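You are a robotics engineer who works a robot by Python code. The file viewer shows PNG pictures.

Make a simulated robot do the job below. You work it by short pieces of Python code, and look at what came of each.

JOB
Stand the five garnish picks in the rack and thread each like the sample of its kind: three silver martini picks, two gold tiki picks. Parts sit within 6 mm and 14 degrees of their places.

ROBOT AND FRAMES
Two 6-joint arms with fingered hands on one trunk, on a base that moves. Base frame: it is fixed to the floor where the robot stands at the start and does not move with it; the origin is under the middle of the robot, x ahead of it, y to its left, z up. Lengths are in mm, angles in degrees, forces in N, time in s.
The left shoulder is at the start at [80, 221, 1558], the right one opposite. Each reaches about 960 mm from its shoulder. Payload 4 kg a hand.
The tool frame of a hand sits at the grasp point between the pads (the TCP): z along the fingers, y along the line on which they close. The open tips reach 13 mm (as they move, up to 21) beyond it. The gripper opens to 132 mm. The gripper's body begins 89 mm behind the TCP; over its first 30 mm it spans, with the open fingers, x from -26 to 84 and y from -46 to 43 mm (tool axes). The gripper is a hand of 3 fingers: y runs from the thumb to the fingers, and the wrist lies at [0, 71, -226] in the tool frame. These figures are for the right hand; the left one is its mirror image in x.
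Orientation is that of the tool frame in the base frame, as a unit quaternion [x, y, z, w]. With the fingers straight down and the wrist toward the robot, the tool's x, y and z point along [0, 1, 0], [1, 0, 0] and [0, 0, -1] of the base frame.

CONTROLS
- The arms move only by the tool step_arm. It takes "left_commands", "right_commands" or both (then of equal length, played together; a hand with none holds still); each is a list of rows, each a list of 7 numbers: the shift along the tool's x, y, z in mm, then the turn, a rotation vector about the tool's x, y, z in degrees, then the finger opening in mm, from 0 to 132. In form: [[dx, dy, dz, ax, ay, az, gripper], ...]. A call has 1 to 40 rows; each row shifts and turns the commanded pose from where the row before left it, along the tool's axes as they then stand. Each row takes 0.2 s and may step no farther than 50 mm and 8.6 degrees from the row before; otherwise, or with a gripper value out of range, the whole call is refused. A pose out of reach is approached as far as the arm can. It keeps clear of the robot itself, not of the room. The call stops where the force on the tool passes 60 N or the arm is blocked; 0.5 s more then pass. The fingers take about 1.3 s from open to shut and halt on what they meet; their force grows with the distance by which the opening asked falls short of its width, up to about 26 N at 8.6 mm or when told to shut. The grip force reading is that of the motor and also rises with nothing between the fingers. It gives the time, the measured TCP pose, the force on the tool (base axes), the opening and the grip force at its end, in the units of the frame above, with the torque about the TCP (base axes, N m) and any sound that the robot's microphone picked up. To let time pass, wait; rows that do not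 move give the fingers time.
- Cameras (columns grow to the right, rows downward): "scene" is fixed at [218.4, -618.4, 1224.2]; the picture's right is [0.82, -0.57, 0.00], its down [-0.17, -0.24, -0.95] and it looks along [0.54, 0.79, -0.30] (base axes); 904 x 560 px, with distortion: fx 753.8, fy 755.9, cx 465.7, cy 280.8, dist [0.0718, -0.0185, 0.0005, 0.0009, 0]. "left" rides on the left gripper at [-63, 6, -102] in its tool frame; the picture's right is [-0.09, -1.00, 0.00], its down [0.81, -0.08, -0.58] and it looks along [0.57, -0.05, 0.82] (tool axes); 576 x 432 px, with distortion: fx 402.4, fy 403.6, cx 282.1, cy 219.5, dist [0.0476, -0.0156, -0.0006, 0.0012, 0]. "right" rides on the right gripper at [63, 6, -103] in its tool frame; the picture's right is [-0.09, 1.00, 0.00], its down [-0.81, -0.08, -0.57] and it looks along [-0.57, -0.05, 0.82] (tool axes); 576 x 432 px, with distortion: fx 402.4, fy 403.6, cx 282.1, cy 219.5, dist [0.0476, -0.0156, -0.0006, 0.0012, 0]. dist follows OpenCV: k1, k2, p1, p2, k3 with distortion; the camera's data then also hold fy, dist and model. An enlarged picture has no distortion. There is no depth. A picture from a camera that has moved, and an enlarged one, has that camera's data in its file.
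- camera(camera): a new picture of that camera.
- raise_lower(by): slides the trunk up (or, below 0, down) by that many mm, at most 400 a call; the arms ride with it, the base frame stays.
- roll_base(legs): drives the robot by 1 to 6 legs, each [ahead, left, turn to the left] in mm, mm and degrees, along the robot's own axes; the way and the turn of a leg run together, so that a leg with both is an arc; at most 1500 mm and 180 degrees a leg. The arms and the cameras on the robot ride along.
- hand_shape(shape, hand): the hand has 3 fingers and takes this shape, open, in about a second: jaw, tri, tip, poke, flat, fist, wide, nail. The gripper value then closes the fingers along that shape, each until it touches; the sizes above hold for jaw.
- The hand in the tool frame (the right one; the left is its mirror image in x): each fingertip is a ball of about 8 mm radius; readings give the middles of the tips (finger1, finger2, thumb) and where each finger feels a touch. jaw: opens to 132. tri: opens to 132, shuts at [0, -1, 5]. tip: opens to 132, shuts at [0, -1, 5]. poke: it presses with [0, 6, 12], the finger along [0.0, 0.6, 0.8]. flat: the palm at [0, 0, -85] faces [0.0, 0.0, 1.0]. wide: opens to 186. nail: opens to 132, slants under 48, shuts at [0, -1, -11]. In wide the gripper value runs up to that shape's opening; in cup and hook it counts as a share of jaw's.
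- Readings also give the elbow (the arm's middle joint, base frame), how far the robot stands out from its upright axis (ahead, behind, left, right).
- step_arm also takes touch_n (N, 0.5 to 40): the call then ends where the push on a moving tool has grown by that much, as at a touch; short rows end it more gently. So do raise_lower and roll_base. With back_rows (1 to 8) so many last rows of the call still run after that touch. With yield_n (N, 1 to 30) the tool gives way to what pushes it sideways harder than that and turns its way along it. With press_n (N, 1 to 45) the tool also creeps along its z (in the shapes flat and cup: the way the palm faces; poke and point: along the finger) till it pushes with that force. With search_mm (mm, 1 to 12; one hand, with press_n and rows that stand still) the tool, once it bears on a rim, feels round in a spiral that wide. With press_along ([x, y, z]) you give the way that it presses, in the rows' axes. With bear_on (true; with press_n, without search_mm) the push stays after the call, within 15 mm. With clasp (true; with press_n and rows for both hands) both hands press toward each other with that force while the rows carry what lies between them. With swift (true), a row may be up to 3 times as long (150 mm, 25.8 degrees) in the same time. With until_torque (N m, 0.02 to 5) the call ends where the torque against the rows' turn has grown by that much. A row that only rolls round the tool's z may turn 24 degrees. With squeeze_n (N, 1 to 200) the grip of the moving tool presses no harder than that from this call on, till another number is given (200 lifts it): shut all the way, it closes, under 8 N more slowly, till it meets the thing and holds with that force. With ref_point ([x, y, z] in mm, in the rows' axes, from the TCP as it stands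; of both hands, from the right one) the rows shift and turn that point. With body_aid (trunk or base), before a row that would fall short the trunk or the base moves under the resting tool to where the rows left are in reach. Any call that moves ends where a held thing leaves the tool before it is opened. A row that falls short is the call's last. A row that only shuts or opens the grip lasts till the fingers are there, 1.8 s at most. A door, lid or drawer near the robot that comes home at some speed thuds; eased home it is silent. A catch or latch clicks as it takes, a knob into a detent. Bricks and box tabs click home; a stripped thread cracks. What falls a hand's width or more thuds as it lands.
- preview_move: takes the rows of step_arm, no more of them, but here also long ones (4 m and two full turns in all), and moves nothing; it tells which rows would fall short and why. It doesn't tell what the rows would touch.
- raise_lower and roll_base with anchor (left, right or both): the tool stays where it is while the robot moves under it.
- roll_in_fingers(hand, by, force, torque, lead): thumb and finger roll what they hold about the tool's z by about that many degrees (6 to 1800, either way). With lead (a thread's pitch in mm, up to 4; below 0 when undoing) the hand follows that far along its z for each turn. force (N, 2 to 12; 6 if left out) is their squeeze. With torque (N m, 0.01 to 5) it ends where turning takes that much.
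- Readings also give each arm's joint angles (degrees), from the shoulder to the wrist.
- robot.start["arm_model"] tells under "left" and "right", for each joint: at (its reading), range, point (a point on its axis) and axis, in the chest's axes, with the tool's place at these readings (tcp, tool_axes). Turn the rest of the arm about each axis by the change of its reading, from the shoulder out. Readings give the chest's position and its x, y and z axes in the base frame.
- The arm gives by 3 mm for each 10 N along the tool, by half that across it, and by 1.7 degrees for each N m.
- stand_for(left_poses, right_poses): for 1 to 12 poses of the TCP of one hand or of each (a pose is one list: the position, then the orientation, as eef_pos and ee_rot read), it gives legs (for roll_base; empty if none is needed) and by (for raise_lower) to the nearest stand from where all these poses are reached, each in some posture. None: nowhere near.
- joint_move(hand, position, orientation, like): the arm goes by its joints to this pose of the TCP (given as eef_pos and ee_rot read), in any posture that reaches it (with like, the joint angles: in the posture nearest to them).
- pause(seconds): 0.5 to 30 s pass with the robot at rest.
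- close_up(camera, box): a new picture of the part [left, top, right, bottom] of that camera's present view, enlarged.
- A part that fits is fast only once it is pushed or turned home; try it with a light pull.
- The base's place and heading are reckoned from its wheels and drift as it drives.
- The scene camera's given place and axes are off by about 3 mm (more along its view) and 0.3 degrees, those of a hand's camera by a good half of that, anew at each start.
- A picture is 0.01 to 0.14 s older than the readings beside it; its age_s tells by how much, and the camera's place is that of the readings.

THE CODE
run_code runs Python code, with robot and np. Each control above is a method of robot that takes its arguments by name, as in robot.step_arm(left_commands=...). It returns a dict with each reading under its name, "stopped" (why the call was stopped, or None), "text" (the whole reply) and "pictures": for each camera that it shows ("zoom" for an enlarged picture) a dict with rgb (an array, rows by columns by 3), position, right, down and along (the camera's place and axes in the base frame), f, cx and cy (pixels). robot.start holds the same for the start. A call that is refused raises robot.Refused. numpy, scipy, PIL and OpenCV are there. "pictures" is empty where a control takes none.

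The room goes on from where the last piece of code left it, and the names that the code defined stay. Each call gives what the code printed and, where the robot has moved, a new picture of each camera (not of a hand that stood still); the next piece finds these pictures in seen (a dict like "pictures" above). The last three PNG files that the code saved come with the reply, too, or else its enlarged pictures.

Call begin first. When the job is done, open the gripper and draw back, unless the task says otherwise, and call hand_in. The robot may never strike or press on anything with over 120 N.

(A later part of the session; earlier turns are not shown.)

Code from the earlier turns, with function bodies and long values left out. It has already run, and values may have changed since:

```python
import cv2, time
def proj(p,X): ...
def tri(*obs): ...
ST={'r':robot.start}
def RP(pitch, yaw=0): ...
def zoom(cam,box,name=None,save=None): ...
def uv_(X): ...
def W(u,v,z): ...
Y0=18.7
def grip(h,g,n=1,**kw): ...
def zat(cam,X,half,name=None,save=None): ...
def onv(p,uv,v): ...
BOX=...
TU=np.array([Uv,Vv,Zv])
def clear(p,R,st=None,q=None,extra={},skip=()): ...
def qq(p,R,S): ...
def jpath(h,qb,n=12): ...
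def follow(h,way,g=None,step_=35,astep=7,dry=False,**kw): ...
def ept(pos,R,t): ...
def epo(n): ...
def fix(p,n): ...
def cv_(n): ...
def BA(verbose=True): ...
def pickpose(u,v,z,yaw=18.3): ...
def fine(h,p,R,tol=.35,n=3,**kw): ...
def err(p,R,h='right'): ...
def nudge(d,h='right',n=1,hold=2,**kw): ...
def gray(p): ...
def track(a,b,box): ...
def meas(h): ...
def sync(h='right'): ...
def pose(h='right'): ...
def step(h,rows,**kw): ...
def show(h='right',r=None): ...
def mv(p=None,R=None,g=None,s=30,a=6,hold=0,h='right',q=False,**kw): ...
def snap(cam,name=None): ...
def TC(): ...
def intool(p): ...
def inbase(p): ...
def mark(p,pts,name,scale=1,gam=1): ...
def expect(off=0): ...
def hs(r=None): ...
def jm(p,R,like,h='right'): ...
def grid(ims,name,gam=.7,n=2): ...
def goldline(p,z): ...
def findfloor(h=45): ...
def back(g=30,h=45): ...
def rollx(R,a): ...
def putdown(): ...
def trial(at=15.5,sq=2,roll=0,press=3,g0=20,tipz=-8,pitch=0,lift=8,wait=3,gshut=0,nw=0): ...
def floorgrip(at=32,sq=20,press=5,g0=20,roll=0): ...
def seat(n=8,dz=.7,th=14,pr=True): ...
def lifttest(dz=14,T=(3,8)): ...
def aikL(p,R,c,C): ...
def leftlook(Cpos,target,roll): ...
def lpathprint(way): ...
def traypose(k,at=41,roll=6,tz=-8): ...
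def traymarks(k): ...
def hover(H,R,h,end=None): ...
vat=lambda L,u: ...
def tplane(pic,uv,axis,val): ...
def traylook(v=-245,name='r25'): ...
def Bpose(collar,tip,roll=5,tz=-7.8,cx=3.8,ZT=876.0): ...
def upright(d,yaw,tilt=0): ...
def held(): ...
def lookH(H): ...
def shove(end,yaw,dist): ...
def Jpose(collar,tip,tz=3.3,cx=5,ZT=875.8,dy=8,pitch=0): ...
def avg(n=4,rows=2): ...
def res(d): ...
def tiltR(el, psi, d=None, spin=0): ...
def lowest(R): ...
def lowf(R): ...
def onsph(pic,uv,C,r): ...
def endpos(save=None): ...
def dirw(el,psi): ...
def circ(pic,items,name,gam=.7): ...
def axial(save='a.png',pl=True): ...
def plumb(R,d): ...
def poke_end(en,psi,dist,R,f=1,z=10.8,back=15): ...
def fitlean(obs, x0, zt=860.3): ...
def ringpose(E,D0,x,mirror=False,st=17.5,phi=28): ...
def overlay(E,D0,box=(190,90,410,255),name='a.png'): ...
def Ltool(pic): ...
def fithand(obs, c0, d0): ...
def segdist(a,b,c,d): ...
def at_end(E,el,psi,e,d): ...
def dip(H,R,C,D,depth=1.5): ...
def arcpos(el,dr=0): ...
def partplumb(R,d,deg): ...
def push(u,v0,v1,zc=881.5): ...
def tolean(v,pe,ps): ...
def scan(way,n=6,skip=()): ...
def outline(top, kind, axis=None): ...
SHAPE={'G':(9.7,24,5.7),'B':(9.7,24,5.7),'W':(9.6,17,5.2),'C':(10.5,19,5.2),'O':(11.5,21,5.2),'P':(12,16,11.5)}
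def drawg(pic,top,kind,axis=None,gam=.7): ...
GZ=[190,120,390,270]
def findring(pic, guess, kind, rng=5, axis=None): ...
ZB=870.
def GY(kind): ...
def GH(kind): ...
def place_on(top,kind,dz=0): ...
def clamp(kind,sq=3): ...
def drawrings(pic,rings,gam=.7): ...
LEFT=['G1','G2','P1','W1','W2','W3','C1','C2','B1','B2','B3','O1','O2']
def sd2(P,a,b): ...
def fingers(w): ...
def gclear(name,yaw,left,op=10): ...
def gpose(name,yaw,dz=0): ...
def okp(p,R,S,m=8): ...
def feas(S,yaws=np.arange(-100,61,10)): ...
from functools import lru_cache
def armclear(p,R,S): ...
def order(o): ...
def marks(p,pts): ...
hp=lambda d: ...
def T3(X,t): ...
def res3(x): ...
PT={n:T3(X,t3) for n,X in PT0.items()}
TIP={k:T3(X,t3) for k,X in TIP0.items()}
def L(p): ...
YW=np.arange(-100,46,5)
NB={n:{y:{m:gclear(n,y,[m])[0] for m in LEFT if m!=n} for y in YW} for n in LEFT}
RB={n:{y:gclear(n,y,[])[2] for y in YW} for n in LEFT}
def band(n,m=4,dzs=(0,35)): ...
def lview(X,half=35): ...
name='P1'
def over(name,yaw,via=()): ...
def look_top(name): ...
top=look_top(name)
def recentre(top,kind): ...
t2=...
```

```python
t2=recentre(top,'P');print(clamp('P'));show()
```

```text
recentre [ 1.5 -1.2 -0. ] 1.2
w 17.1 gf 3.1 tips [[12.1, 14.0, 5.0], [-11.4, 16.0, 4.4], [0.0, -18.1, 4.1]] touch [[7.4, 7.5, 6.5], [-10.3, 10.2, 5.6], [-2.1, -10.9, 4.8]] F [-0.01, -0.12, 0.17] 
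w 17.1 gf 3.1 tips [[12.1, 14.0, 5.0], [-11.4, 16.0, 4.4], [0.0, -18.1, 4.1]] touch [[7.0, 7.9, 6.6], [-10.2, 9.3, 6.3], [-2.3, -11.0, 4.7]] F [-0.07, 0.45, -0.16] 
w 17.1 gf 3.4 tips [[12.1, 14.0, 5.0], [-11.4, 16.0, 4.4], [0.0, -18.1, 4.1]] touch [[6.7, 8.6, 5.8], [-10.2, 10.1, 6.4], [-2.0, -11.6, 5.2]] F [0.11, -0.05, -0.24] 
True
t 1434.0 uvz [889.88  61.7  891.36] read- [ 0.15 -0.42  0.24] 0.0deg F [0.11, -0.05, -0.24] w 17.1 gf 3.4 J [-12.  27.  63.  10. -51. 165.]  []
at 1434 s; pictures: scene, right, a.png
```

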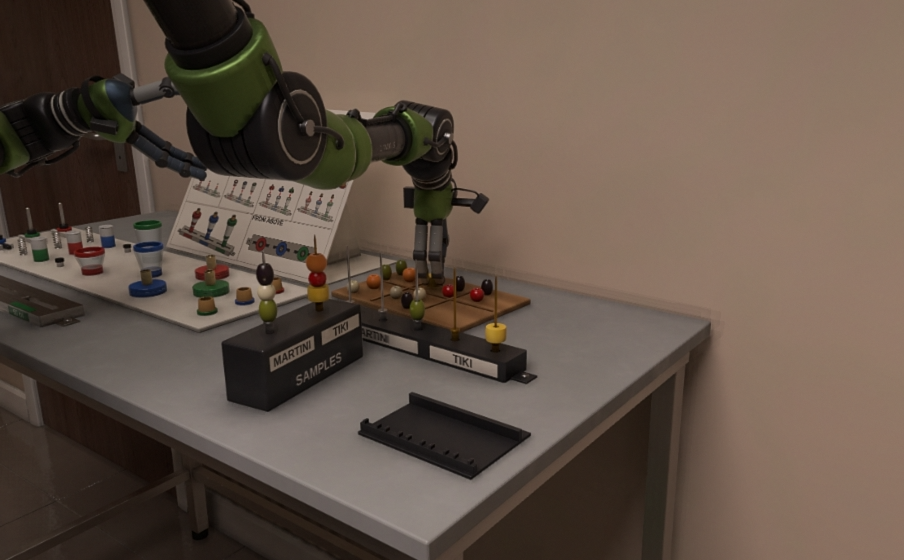

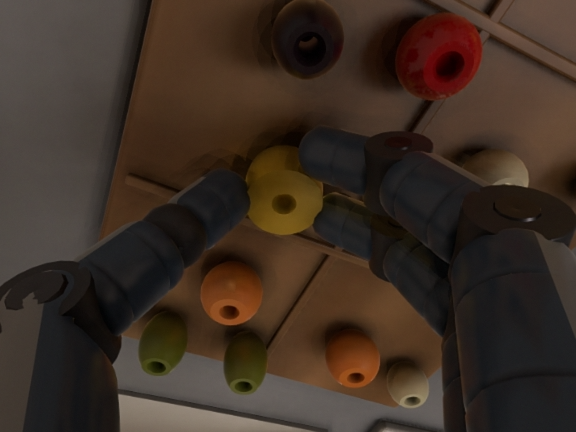

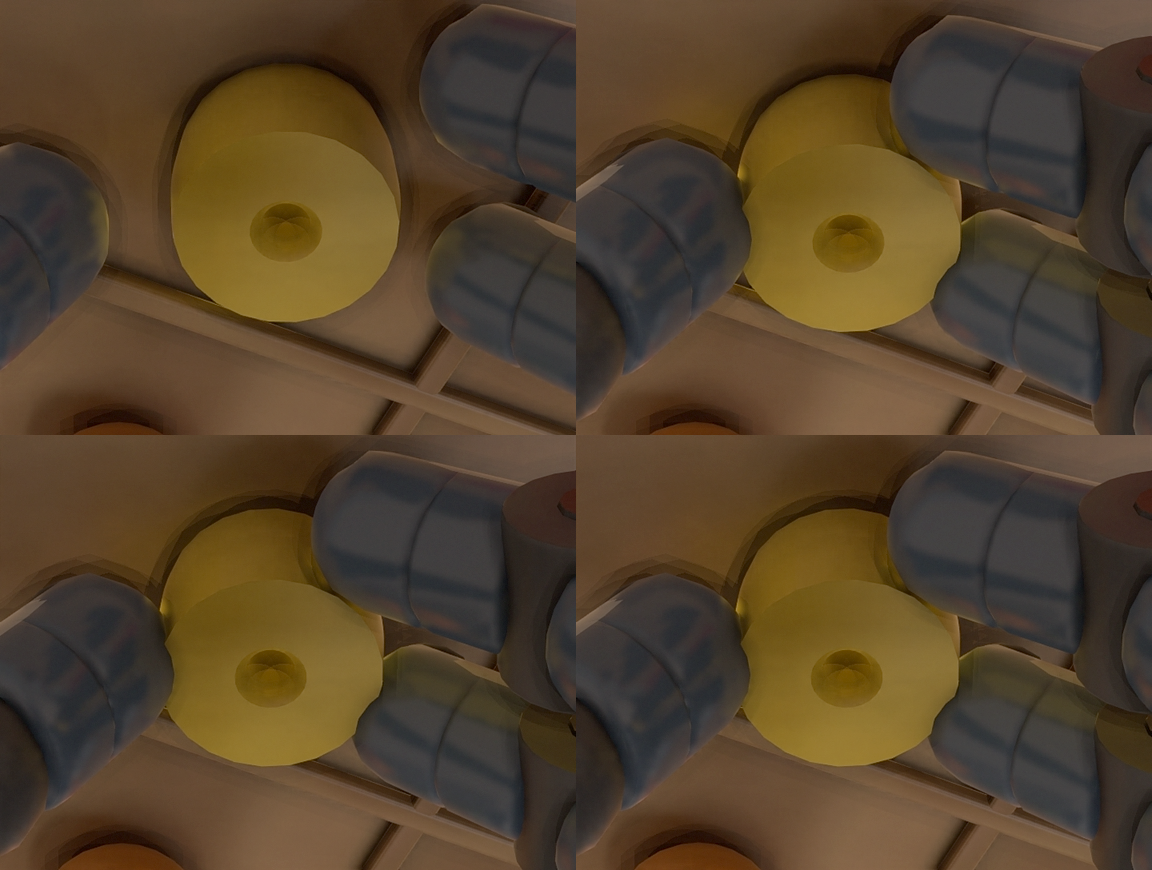

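```python
HLD={}
def carry(k,name,yaw=-50,lift=3):
    kind=name[0];P,R=pose();Z=inbase(zoom('right',GZ))
    g0=P+R@[0,GY(kind)[0],0];g0[2]=872+SHAPE[kind][1]+lift;g,sc=findring(Z,g0,kind,4);tp=R.T@(g-P);print('in tool',np.round(tp,1),sc);HLD.update(k=k,name=name,kind=kind,tp=tp)
    R1=RP(0,Y0+yaw);tgt=TIP[k]+[0,0,36+SHAPE[kind][1]]-R1@tp
    Rm=RP(0,Y0+yaw)
    way=[(P+[0,0,55],R),(np.array([P[0],P[1],tgt[2]]),Rm),(tgt,R1)];scan(way)
    follow('right',way,step_=12,astep=3);nudge([0,0,0],hold=3);hs();return gauge()
def gauge():
    k,kind=HLD['k'],HLD['kind'];P,R=pose();g=P+R@HLD['tp']
    a=inbase(zoom('right',[170,80,410,260]));b=lview((TIP[k]+g)/2,36);HLD.update(a=a,b=b)
    ga,sa=findring(a,g,kind,2.5);gb,sb=findring(b,g,kind,5);HLD.update(ga=proj(a,ga),gb=proj(b,gb))
    ims=[]
    for p,x in ((a,ga),(b,gb)):
        im=drawg(p,x,kind);q=proj(p,TIP[k]);cv2.drawMarker(im,tuple(np.int32(np.round(q)).tolist()),(255,0,255),cv2.MARKER_CROSS,5,1);ims.append(im);print('ring px',np.round(proj(p,x),1),'tip px',np.round(q,1))
    grid(ims,'a.png',gam=1);X,e=tri((a,HLD['ga']),(b,HLD['gb']));print('top in tool',np.round(R.T@(X-P),1),np.round(e,1),sa,sb)
carry(4,'P1')
```

```text
in tool [-1.6  0.2  0.4] 1.19
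[890.  62. 946.] (31, 'board', 0) margin 5
[ 890.   62. 1030.] (48, 'sampM', 20) margin 8
[ 700. -129. 1030.] (37, 'sampM', 20) margin 20
t 1442.0 uvz [ 700.31 -128.09 1030.1 ] read- [ 0.03  0.73 -0.4 ] 0.2deg F [-0.1, 0.1, -0.2] w 17.1 gf 3.5 J [ 14.   3. 121.  31. -96. 138.]  []
w 17.1 gf 2.6 tips [[12.1, 14.0, 5.0], [-11.4, 16.0, 4.4], [0.0, -18.1, 4.1]] touch [[6.3, 8.0, 6.3], [-9.9, 9.6, 5.6], [-2.3, -11.2, 5.1]] F [-0.12, 0.23, 0.08] 
ring px [272.7 297.9] tip px [272.8 129.4]
ring px [435.3 184.4] tip px [135.4 235.1]
top in tool [-1.7  0.6  0.1] [0.5 0.5] 1.31 0.91
at 1443 s; pictures: scene, right, a.png
```

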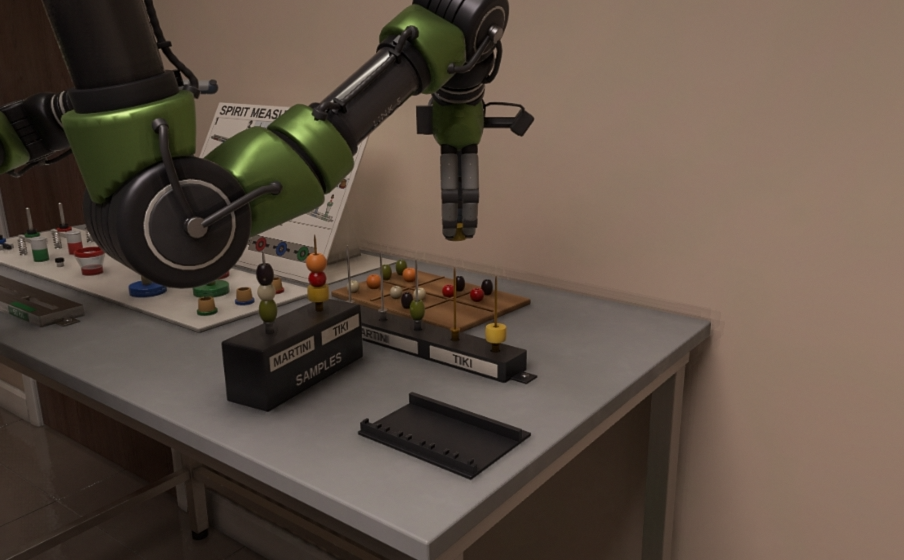

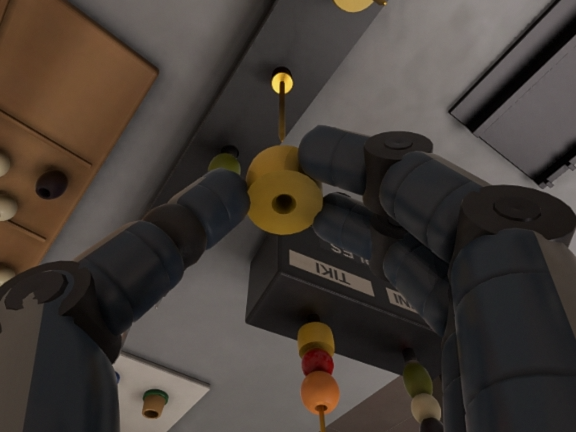

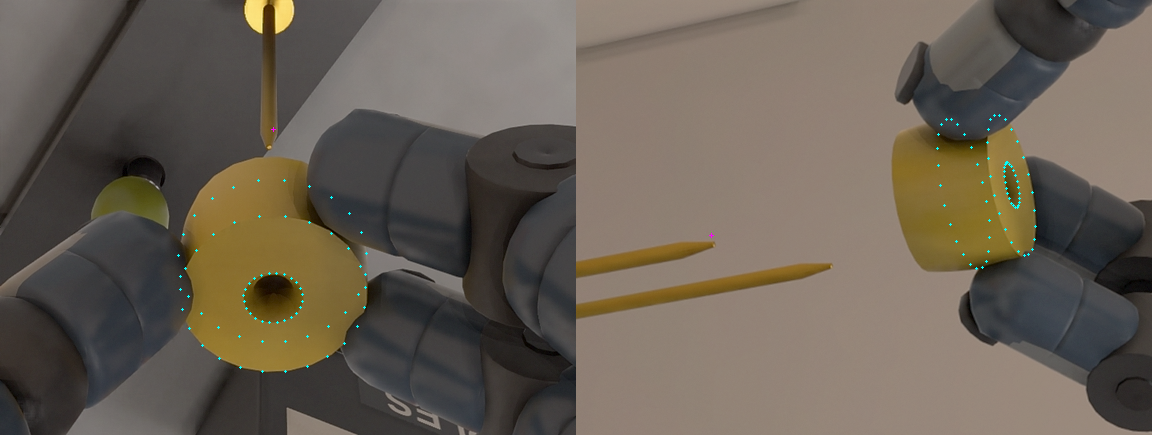

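```python
STK={1:0,2:0,3:23.5,4:0,5:16}
def thread(pa,pb,tilt=(0,0),go=True):
    k,kind=HLD['k'],HLD['kind'];a,b=HLD['a'],HLD['b'];h=SHAPE[kind][1]
    g,e=tri((a,HLD['ga']),(b,HLD['gb']));t,e2=tri((a,pa),(b,pb));d=t-g-W(*tilt,0);gap=-d[2]-h
    print('point',np.round(uv_(t),1),np.round(e2,1),'shift',np.round(uv_(d),1),'gap',round(gap,1))
    assert np.linalg.norm(d[:2])<7 and 25<gap<45
    if not go: return
    TIP[k]=t;nudge([d[0],d[1],0],hold=2);HLD['z0']=pose()[0][2]-gap     # TCP height at which the garnish's underside meets the point
    nudge([0,0,-(gap-4)],n=5,hold=3);ims=[lview(t+[0,0,10],28)['rgb']]
    r=nudge([0,0,-12],n=7,hold=3,touch_n=1.8);hs();ims.append(lview(t+[0,0,4],28)['rgb'])
    if not r['stopped']:
        r=nudge([0,0,-(h+1)],n=7,hold=3,touch_n=1.8);hs();ims.append(lview(t+[0,0,-6],28)['rgb'])
    ims.append(zoom('right',GZ)['rgb']);grid(ims,'a.png');show()
def seat_(up=1.8):
    k,kind=HLD['k'],HLD['kind'];P,R=pose();z=HLD['z0']-78+STK[k]+up;scan([(np.array([P[0],P[1],z]),R)],skip=('pick%d'%k,))
    r=nudge([0,0,z-P[2]],n=max(2,int((P[2]-z)/4)),hold=3,touch_n=1.8);hs();X=TIP[k]+[0,0,-62+STK[k]];ims=[zoom('right',GZ)['rgb'],lview(X,40)['rgb']]
    if r['stopped']: grid(ims,'a.png');show();return False
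    release(ims);return True
def release(ims=[]):
    k,kind=HLD['k'],HLD['kind'];ims=list(ims);w=ST['r']['right_gripper_width']
    step('right',[[0,0,0,0,0,0,w+7]]*3);step('right',[[0,0,0,0,0,0,w+13]]*2);hs();ims.append(zoom('right',GZ)['rgb'])
    nudge([0,0,1030-pose()[0][2]],n=8,hold=2);ims.append(lview(TIP[k]+[0,0,-45],55)['rgb']);grid(ims,'a.png');show()
    STK[k]+=SHAPE[kind][1];LEFT.remove(HLD['name']);u,v,_=uv_(TIP[k]);BOX['st%d'%k]=[u-11,u+11,v-11,v+11,900,901+STK[k]];print(STK,LEFT)
thread((269,148),(138,244))
```

```text
point [ 697.6 -124.8  979.1] [0.4 0.4] shift [ -1.2   2.4 -50.9] gap 34.9
w 17.1 gf 2.8 tips [[12.1, 14.0, 5.0], [-11.4, 16.0, 4.4], [0.0, -18.1, 4.1]] touch [[7.1, 8.9, 6.7], [-10.7, 9.5, 5.7], [-2.3, -9.5, 4.4]] F [0.16, 0.17, 0.02] 
w 17.1 gf 3.1 tips [[12.1, 14.0, 5.0], [-11.4, 16.0, 4.4], [0.0, -18.1, 4.1]] touch [[7.2, 8.3, 5.7], [-9.9, 9.5, 6.1], [-2.1, -10.8, 6.1]] F [0.19, -0.32, -0.4] 
t 1449.7 uvz [ 699.59 -125.74  970.27] read- [0.7  0.72 0.33] 0.1deg F [0.19, -0.32, -0.4] w 17.1 gf 3.1 J [ 14.  -1. 114.  31. -87. 133.]  []
at 1450 s; pictures: scene, right, a.png
```

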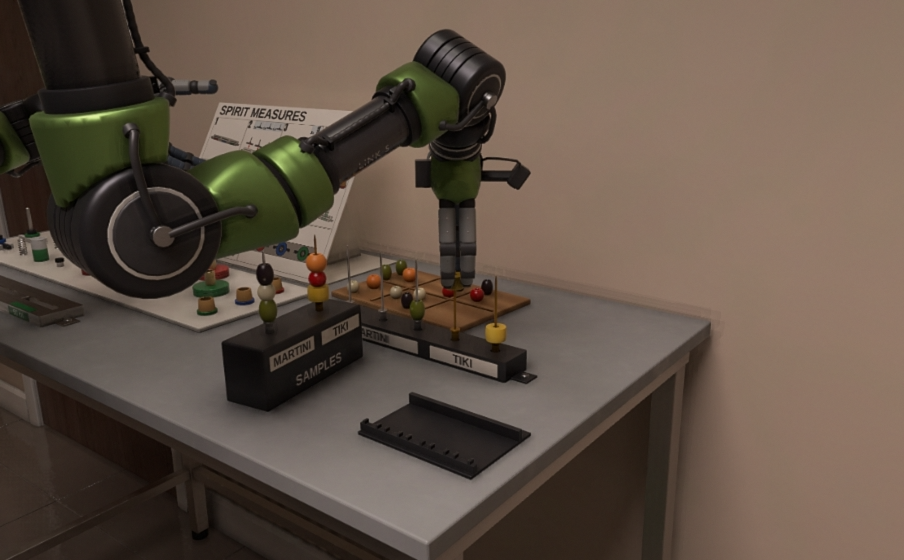

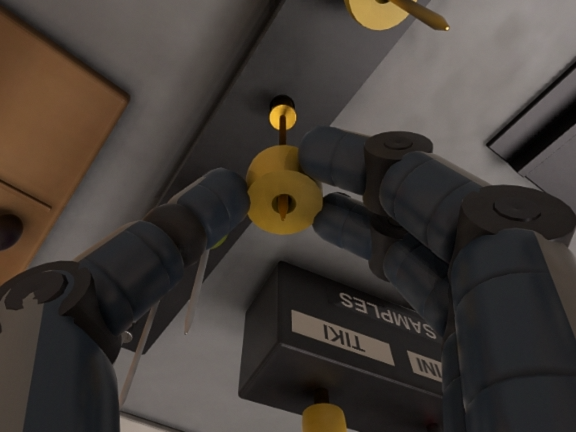

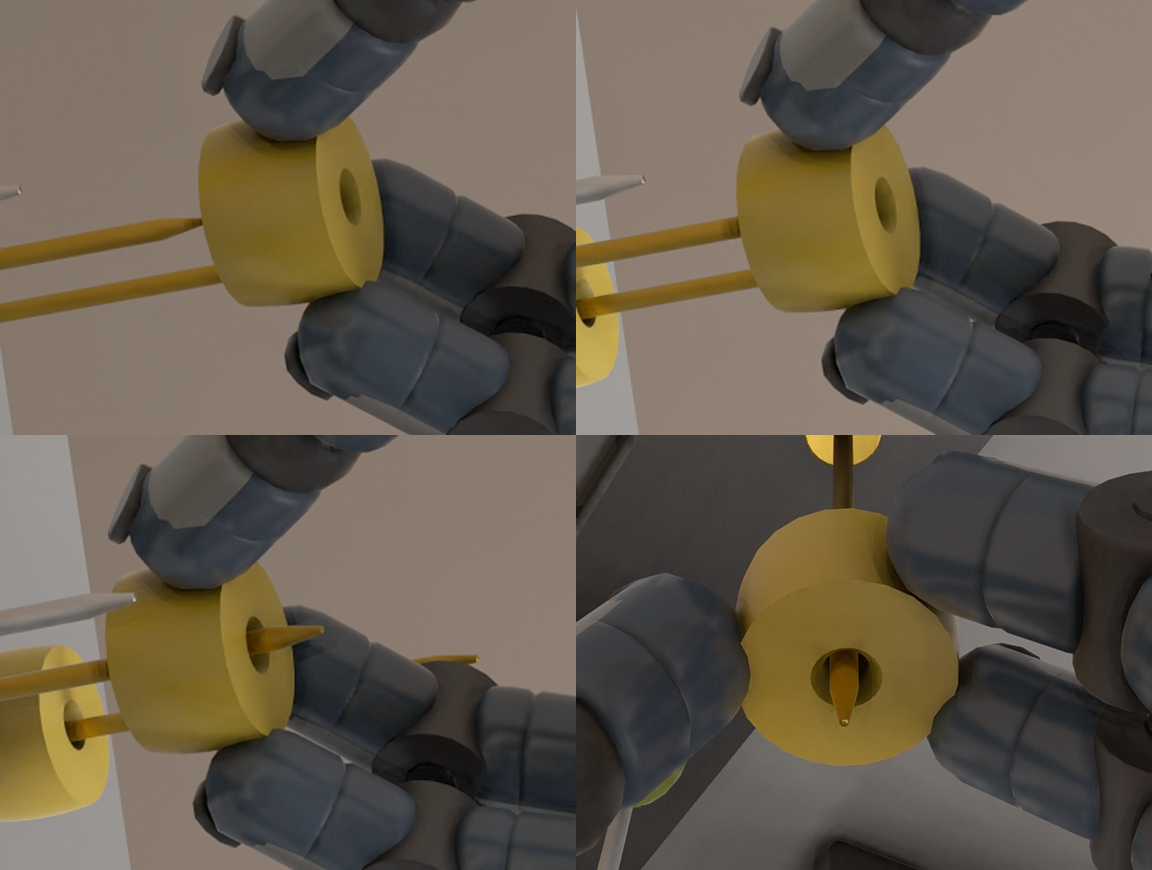

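```python
seat_()
```

```text
[ 700. -126.  919.] (19, 'pick5', 2) margin 30
w 17.1 gf 3.4 tips [[12.1, 14.0, 5.0], [-11.4, 16.0, 4.4], [0.0, -18.1, 4.1]] touch [[6.4, 8.2, 6.0], [-10.8, 10.9, 5.3], [-1.7, -10.7, 4.6]] F [0.22, 0.08, 0.02] 
w 30.5 gf 0.1 tips [[11.5, 22.3, 5.1], [-11.3, 23.4, 4.9], [-0.2, -24.4, 4.2]] touch None F [-0.1, 0.01, 0.25] 
t 1457.1 uvz [ 699.39 -124.95 1029.88] read- [-0.55  1.27 -0.18] 0.1deg F [0.2, 0.01, 0.12] w 30.5 gf 0.0 J [ 14.   3. 121.  31. -96. 138.]  []
{1: 0, 2: 0, 3: 23.5, 4: 16, 5: 16} ['G1', 'G2', 'W1', 'W2', 'W3', 'C1', 'C2', 'B1', 'B2', 'B3', 'O1', 'O2']
at 1457 s; pictures: scene, right, a.png
```

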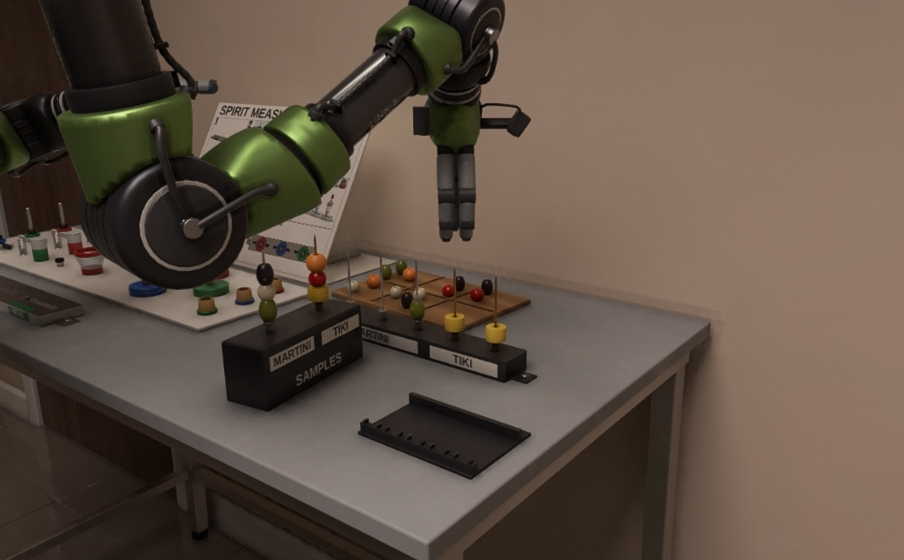

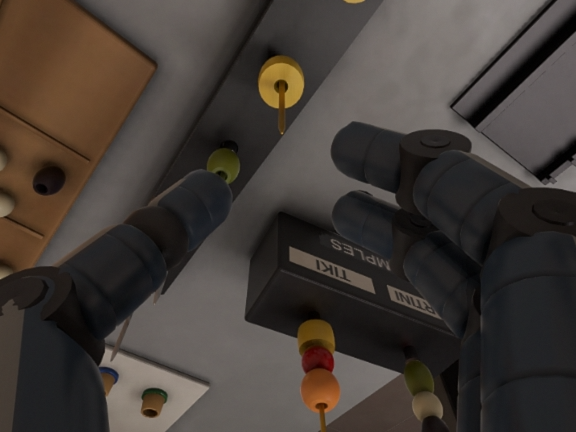

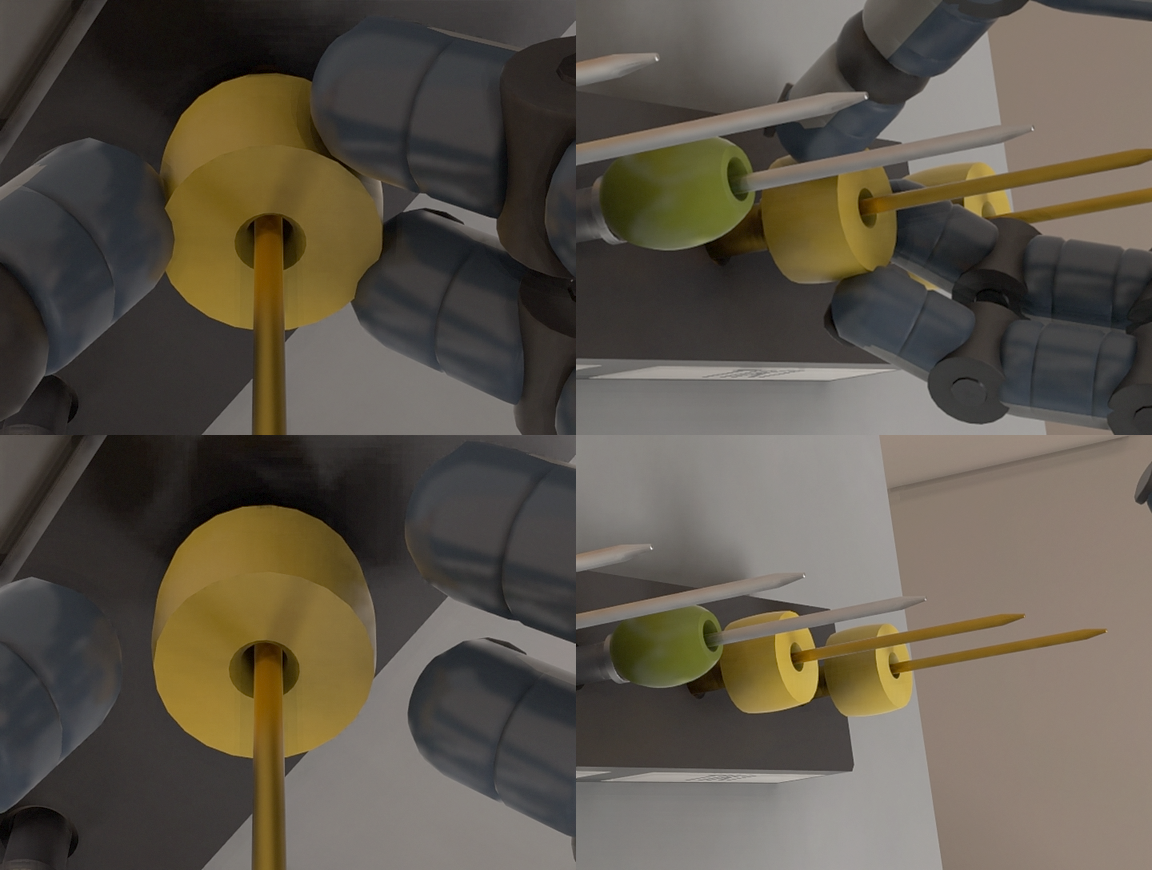

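```python
RIBS=[((937,81),(779,92)),((930,-3),(772,7)),((865,168),(846,-81))]
def ribc(name,yaw,op=9):
    p,R=gpose(name,yaw);w=GY(name[0])[1]
    T=np.array([[x,yy,0] for x,y0,sg in((12,w/2+8,1),(-12,w/2+8,1),(0,-w/2-9,-1)) for yy in y0+sg*np.linspace(0,op/2+2,4)])@R.T+p;T=T@TU.T
    return min(sd2(T[:,:2],*r).min() for r in RIBS)
def plan():
    global NB,RB
    NB={n:{y:{m:gclear(n,y,[m])[0] for m in LEFT if m!=n} for y in YW} for n in LEFT};RB={n:{y:ribc(n,y) for y in YW} for n in LEFT};o={n:band(n) for n in LEFT}
    @lru_cache(None)
    def best(left):
        if not left: return (0,())
        cnt=lambda c:sum(n[0]==c for n in left);done={c:(3 if c in 'GWB' else 2)-cnt(c) for c in 'GWBPCO'};out=(-1e9,())
        for n in left:
            pre=dict(W='G',B='W',C='P',O='C').get(n[0])
            if pre and done[pre]<=done[n[0]]: continue
            rest=tuple(m for m in left if m!=n);cs=[]
            for y in o[n]:
                c=min([NB[n][y][m] for m in rest]+[20]);cs.append((min(c,5.5)*10+min(c,10)*.5+min(RB[n][y],7)*(2 if n[0] in 'WC' else 1)-abs(y+40)*.03,y,round(float(c),1),round(float(RB[n][y]),1)))
            s,y,c,rb=max(cs);b=best(rest);cand=(s+b[0],((n,y,c,rb),)+b[1])
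            if cand[0]>out[0]: out=cand
        return out
    return best(tuple(LEFT))[1]
print(plan())
for n in LEFT: print(n,' '.join('%d:%d'%(y,RB[n][y]) for y in band(n)))
```

```text
(('W1', -40, 15.2, 31.5), ('C2', -15, 7.1, 6.8), ('C1', -5, 17.1, 2.4), ('B3', -5, 11.5, 4.3), ('O2', -35, 10.4, 19.5), ('G2', -45, 6.5, 6.9), ('W3', -40, 14.8, 11.5), ('B1', -70, 18.3, 1.8), ('O1', 5, 6.2, 5.4), ('G1', -40, 20.0, 26.2), ('W2', -60, 20.0, 4.0), ('B2', -50, 20.0, 7.6))
G1 -60:24 -55:24 -50:24 -45:25 -40:26 -35:27 -30:28 -25:29
G2 -55:3 -50:5 -45:6 -40:6 -35:6 -30:5 -25:4 -20:4 -15:3 -10:2 -5:1 0:0 5:1 10:2
W1 -55:32 -50:32 -45:31 -40:31 -35:31 -30:31 -25:31 -20:32 -15:32 -10:33 -5:34 0:33 5:33 10:32 15:31 20:31 25:31 30:31 35:31 40:31 45:32
W2 -60:3 -55:2 -50:0 -45:0 -40:0 -35:0 -30:0 -25:0 -20:0 -15:0 -10:0 -5:0 0:0 5:0 10:0 15:0 20:0 25:0 30:0 35:0 40:0 45:1
W3 -65:7 -60:8 -55:9 -50:11 -45:11 -40:11 -35:11 -30:11 -25:11 -20:12 -15:12 -10:13 -5:14 0:14 5:13 10:12 15:11 20:9 25:8 30:7 35:7 40:6
C1 -70:0 -65:0 -60:0 -55:1 -50:3 -45:3 -40:1 -35:0 -30:0 -25:0 -20:0 -15:0 -10:1 -5:2 0:0 5:0 10:0 15:0 20:0 25:0 30:0 35:2 40:3
C2 -70:0 -65:0 -60:0 -55:0 -50:0 -45:0 -40:0 -35:1 -30:2 -25:3 -20:5 -15:6 -10:7 -5:7 0:7 5:7 10:7 15:8 20:9 25:10 30:8 35:6
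B1 -70:1 -65:0 -60:0 -55:0 -50:0 -45:0 -40:0 -35:0 -30:0 -25:0 -20:1 -15:0 -10:0 -5:1 0:0 5:0 10:0
B2 -70:14 -65:12 -60:10 -55:9 -50:7 -45:6 -40:4 -35:3 -30:2 -25:1 -20:1 -15:0 -10:0 -5:0 0:0 5:0
B3 -65:3 -60:2 -55:2 -50:1 -45:1 -40:1 -35:1 -30:1 -25:1 -20:1 -15:2 -10:3 -5:4 0:3 5:2 10:2 15:1 20:1 25:1 30:1
O1 -60:4 -55:5 -50:5 -45:4 -40:4 -35:3 -30:3 -25:4 -20:4 -15:5 -10:5 -5:6 0:6 5:5
O2 -55:12 -50:14 -45:15 -40:17 -35:19 -30:20 -25:20 -20:21 -15:21 -10:22 -5:20 0:19 5:17 10:15 15:14 20:12 25:11 30:10 35:9 40:8 45:8
at 1457 s; pictures: none, as the robot has not moved
```

```python
name='W1';top=over(name,-40)
```

```text
[ 797.  147. 1030.] (31, 'sampM', 20) margin 17
[797. 147. 918.] (29, 'mat', 7) margin 18
t 1461.8 uvz [797.42 146.97 917.26] read- [ 1.15  0.27 -0.36] 0.3deg F [0.1, -0.2, 0.7] w 24.7 gf 0.1 J [-21.  18.  81.  19. -64. 150.]  []
W1 top [796.63 147.13 888.5 ] 0.64
at 1463 s; pictures: scene, right, a.png
```

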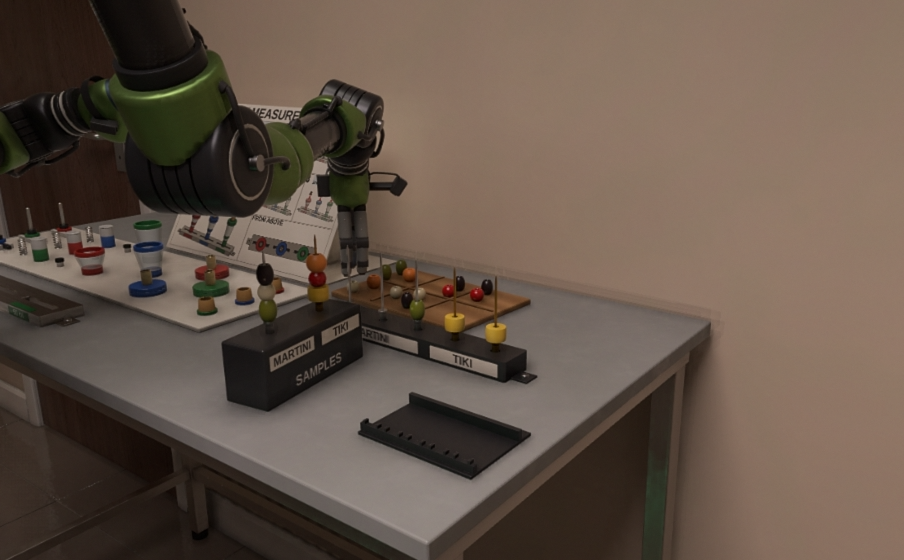

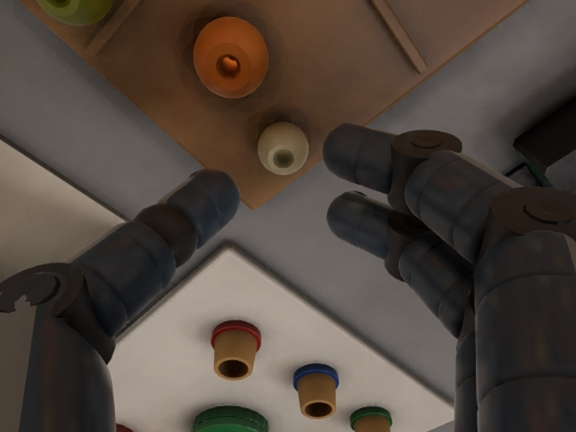

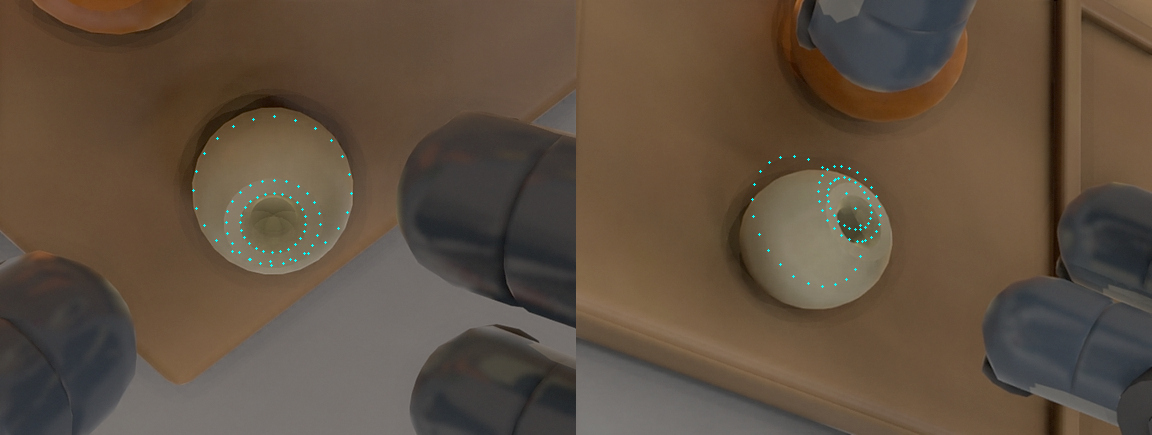

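```python
def place_on(top,kind,dz=0):
    R=pose()[1];y,w=GY(kind);p=np.array([top[0],top[1],ZB+GH(kind)+4.7+dz])-R@[0,y,0]
    r=mv(p+[0,0,10],R,s=6,hold=2,q=True,touch_n=2.2)
    if r['stopped'] or r.get('right_touch'): hs();return None
    top=recentre(top,kind);P=pose()[0]
    r=mv([P[0],P[1],p[2]],R,s=2,hold=3,touch_n=1.5,q=True)
    if r['stopped'] or r.get('right_touch'): hs();return None
    return recentre(top,kind)
t2=place_on(top,'W',.3);show()
if t2 is not None: print(clamp('W'))
```

```text
recentre [ 0.6 -0.1 -0. ] 0.73
recentre [-0.9 -0.   0. ] 0.76
t 1467.8 uvz [797.62 148.98 885.62] read- [ 0.98 -1.01 -0.72] 0.2deg F [0.02, -0.19, 0.14] w 24.7 gf 0.1 J [-21.  18.  76.  20. -59. 148.]  []
w 7.6 gf 2.8 tips [[11.8, 12.1, 5.1], [-13.2, 13.6, 5.1], [-0.2, -13.0, 3.5]] touch [[6.9, 8.1, 6.4], [-7.1, 7.7, 6.9], [0.6, -6.2, 6.1]] F [-0.15, -0.07, 0.18] 
w 7.6 gf 3.6 tips [[11.8, 12.1, 5.1], [-13.2, 13.6, 5.1], [-0.2, -13.0, 3.5]] touch [[6.9, 8.0, 6.6], [-7.0, 8.3, 7.7], [0.7, -5.8, 5.4]] F [0.19, -0.08, 0.19] 
w 7.5 gf 3.5 tips [[11.8, 12.1, 5.1], [-13.2, 13.6, 5.1], [-0.2, -13.0, 3.5]] touch [[6.5, 8.5, 6.3], [-7.3, 7.4, 7.1], [0.2, -4.8, 5.9]] F [-0.03, -0.1, -0.02] 
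True
at 1474 s; pictures: scene, right, a.png
```

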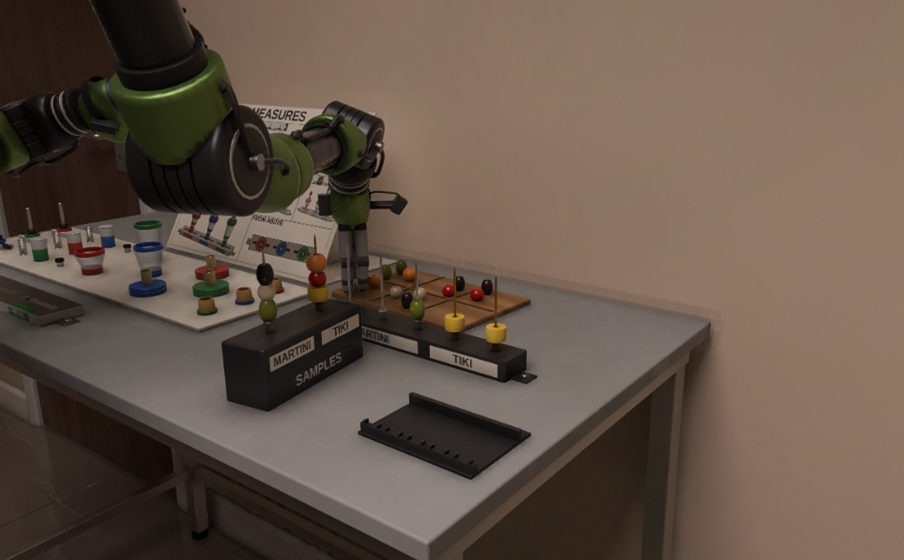

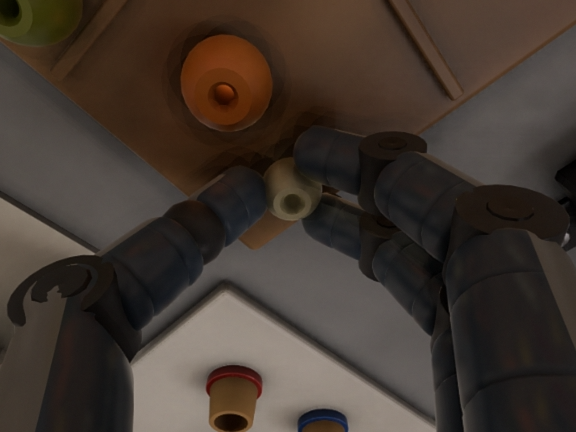

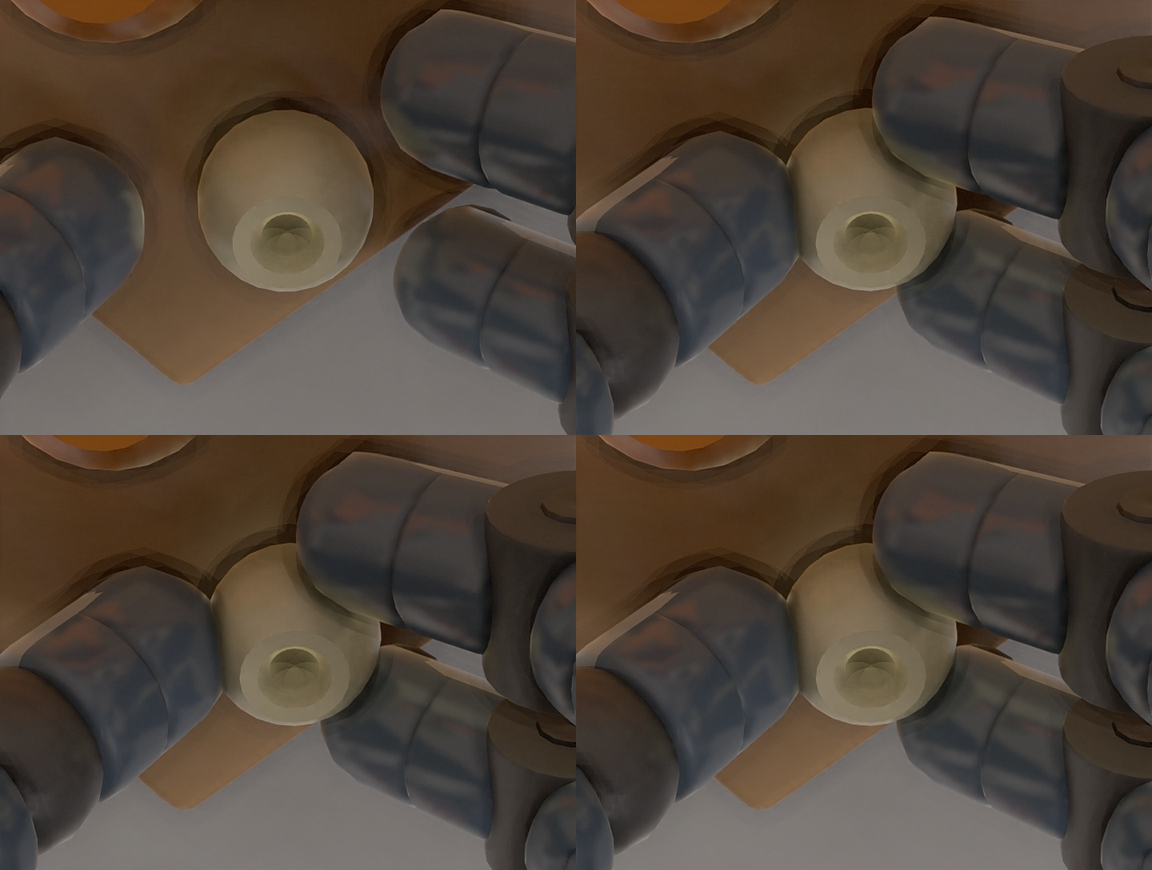

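```python
carry(3,'W1')
```

```text
in tool [ 0.2  2.8 -3. ] 0.74
[798. 149. 943.] (21, 'mat', 7) margin 21
[ 798.  149. 1027.] (33, 'sampM', 20) margin 7
[ 702.  -65. 1027.] (33, 'sampM', 20) margin 10
t 1480.7 uvz [ 703.02  -65.32 1027.08] read- [ 0.86 -0.74 -0.58] 0.2deg F [-0.8, -0.7, -0.1] w 7.0 gf 3.0 J [  4.   2. 121.  26. -91. 145.]  []
w 7.0 gf 2.9 tips [[12.0, 11.5, 6.2], [-13.2, 13.6, 5.1], [-0.2, -13.0, 3.5]] touch [[7.0, 7.8, 7.0], [-7.5, 7.7, 7.0], [-0.7, -5.4, 6.2]] F [0.25, -0.27, -0.31] 
ring px [296.  294.4] tip px [286.9 130.7]
ring px [439.4 181. ] tip px [137.9 234.9]
top in tool [ 0.6  3.8 -3.3] [0.7 0.7] 1.07 0.85
at 1482 s; pictures: scene, right, a.png
```

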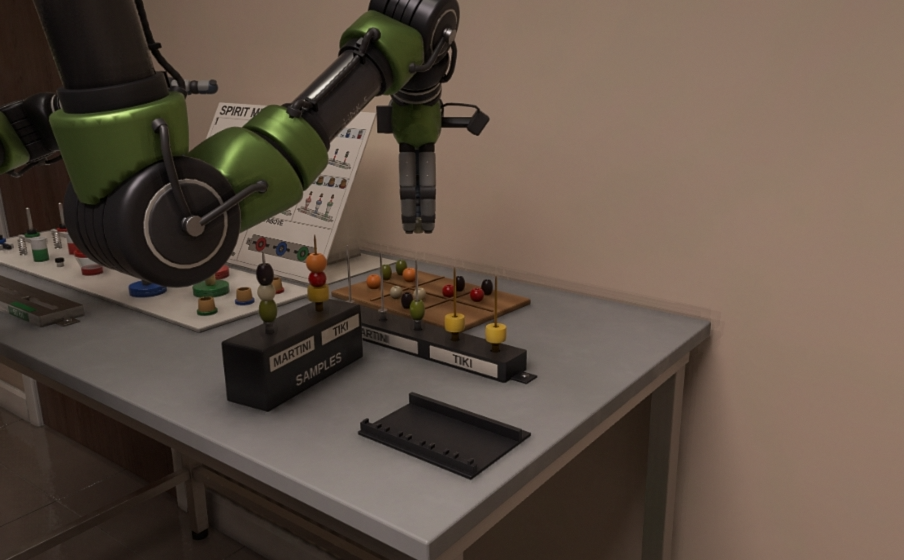

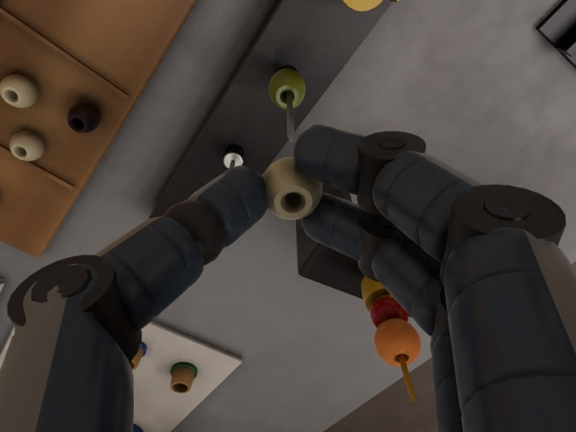

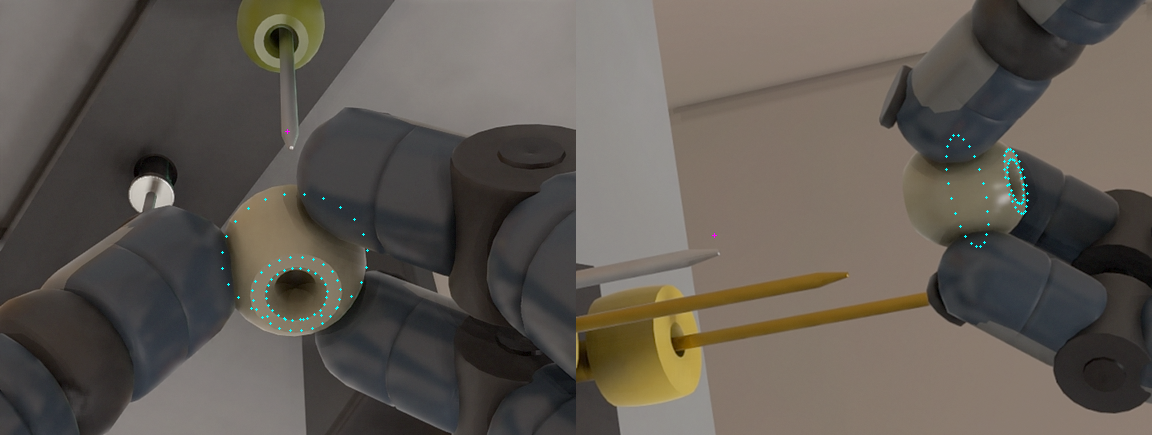

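```python
thread((291,148),(143,254))
```

```text
point [697.6 -65.1 978.9] [0.7 0.7] shift [ -2.9   3.1 -51.5] gap 35.0
w 7.5 gf 2.8 tips [[12.1, 12.1, 4.9], [-13.2, 13.6, 5.1], [-0.2, -13.0, 3.5]] touch [[6.5, 7.4, 7.0], [-7.0, 9.2, 6.5], [0.0, -5.8, 5.6]] F [0.32, 0.16, -0.04] 
w 8.0 gf 3.1 tips [[12.1, 12.1, 4.9], [-13.2, 13.6, 5.1], [-0.2, -13.0, 3.5]] touch [[6.8, 8.1, 5.8], [-7.5, 7.7, 6.9], [-0.7, -6.0, 5.6]] F [-0.05, 0.42, -0.49] 
t 1488.4 uvz [700.03 -62.2  966.57] read- [ 0.29 -0.65  0.83] 0.1deg F [-0.05, 0.42, -0.49] w 8.0 gf 3.1 J [  4.  -2. 115.  26. -82. 141.]  []
at 1488 s; pictures: scene, right, a.png
```

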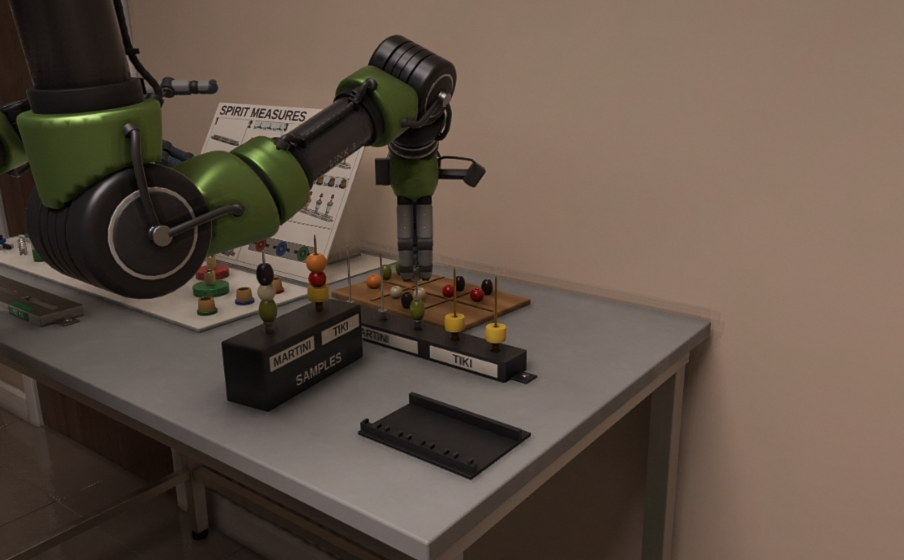

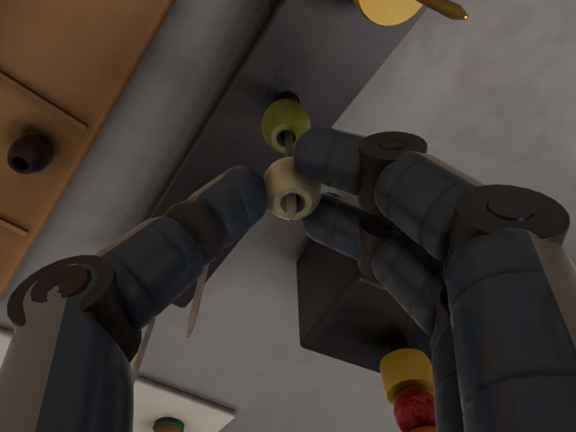

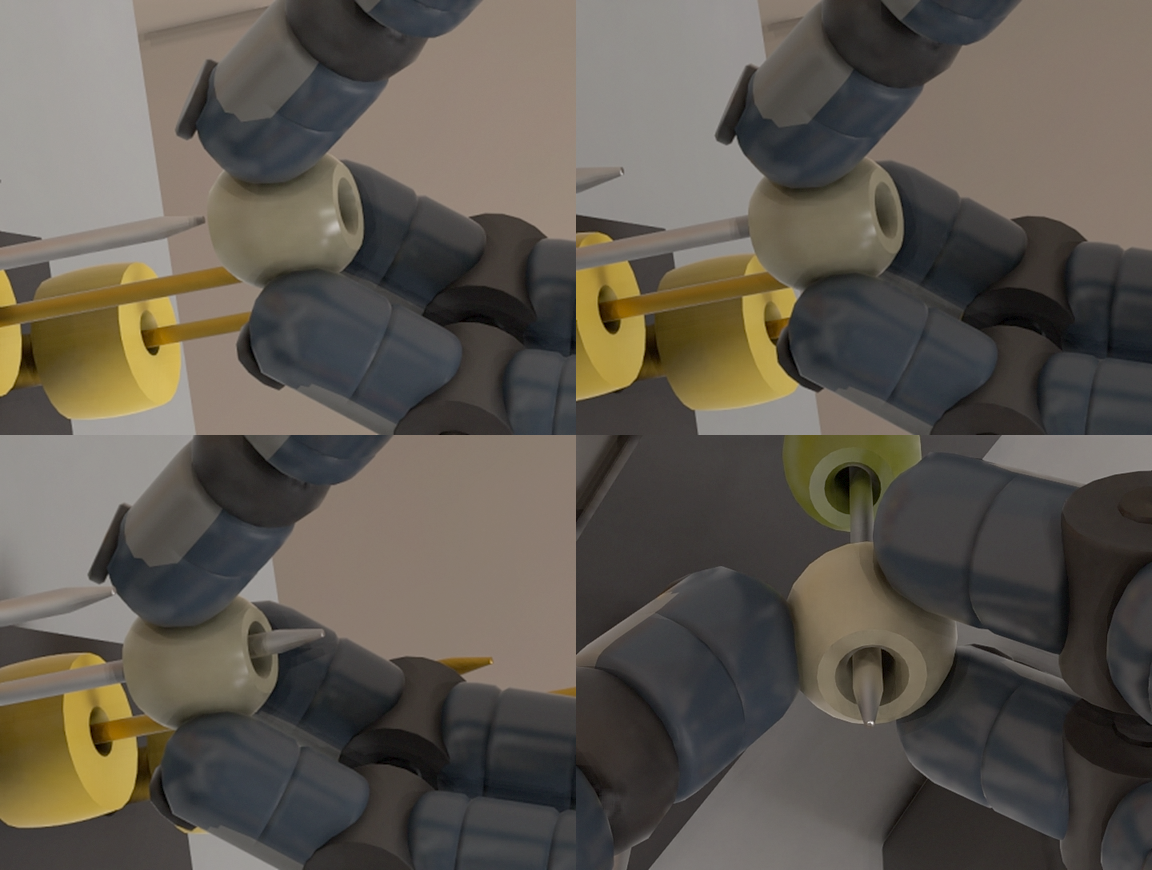

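```python
import shutil
if seat_():
    shutil.copy('a.png','b.png');name='C2';top=over(name,-15)
```

```text
[700. -62. 939.] (21, 'pick4', 2) margin 31
w 8.0 gf 2.8 tips [[12.1, 12.1, 4.9], [-13.2, 13.6, 5.1], [-0.2, -13.0, 3.5]] touch [[6.1, 8.4, 5.9], [-6.8, 7.7, 7.2], [0.0, -5.7, 6.1]] F [-0.1, 0.28, 0.03] 
w 18.9 gf 0.0 tips [[11.7, 17.8, 5.8], [-12.2, 18.8, 6.4], [-0.6, -18.8, 3.9]] touch None F [-0.11, 0.06, -0.24] 
t 1494.8 uvz [ 699.81  -62.03 1030.16] read- [-0.66  0.42  0.24] 0.0deg F [-0.39, -0.13, 0.27] w 18.6 gf 0.1 J [  4.   2. 122.  26. -92. 146.]  []
{1: 0, 2: 0, 3: 40.0, 4: 16, 5: 16} ['G1', 'G2', 'W2', 'W3', 'C1', 'C2', 'B1', 'B2', 'B3', 'O1', 'O2']
[ 873.  -30. 1030.] (46, 'sampM', 20) margin 19
[873. -30. 918.] (48, 'board', 0) margin 21
t 1498.3 uvz [872.72 -29.78 917.82] read- [0.07 0.19 0.48] 0.1deg F [-0.2, -0.4, 0.3] w 24.6 gf 0.1 J [  2.  30.  64.  39. -83. 103.]  []
C2 top [873.72 -31.41 889.8 ] 1.14
at 1499 s; pictures: scene, right, b.png, a.png
```

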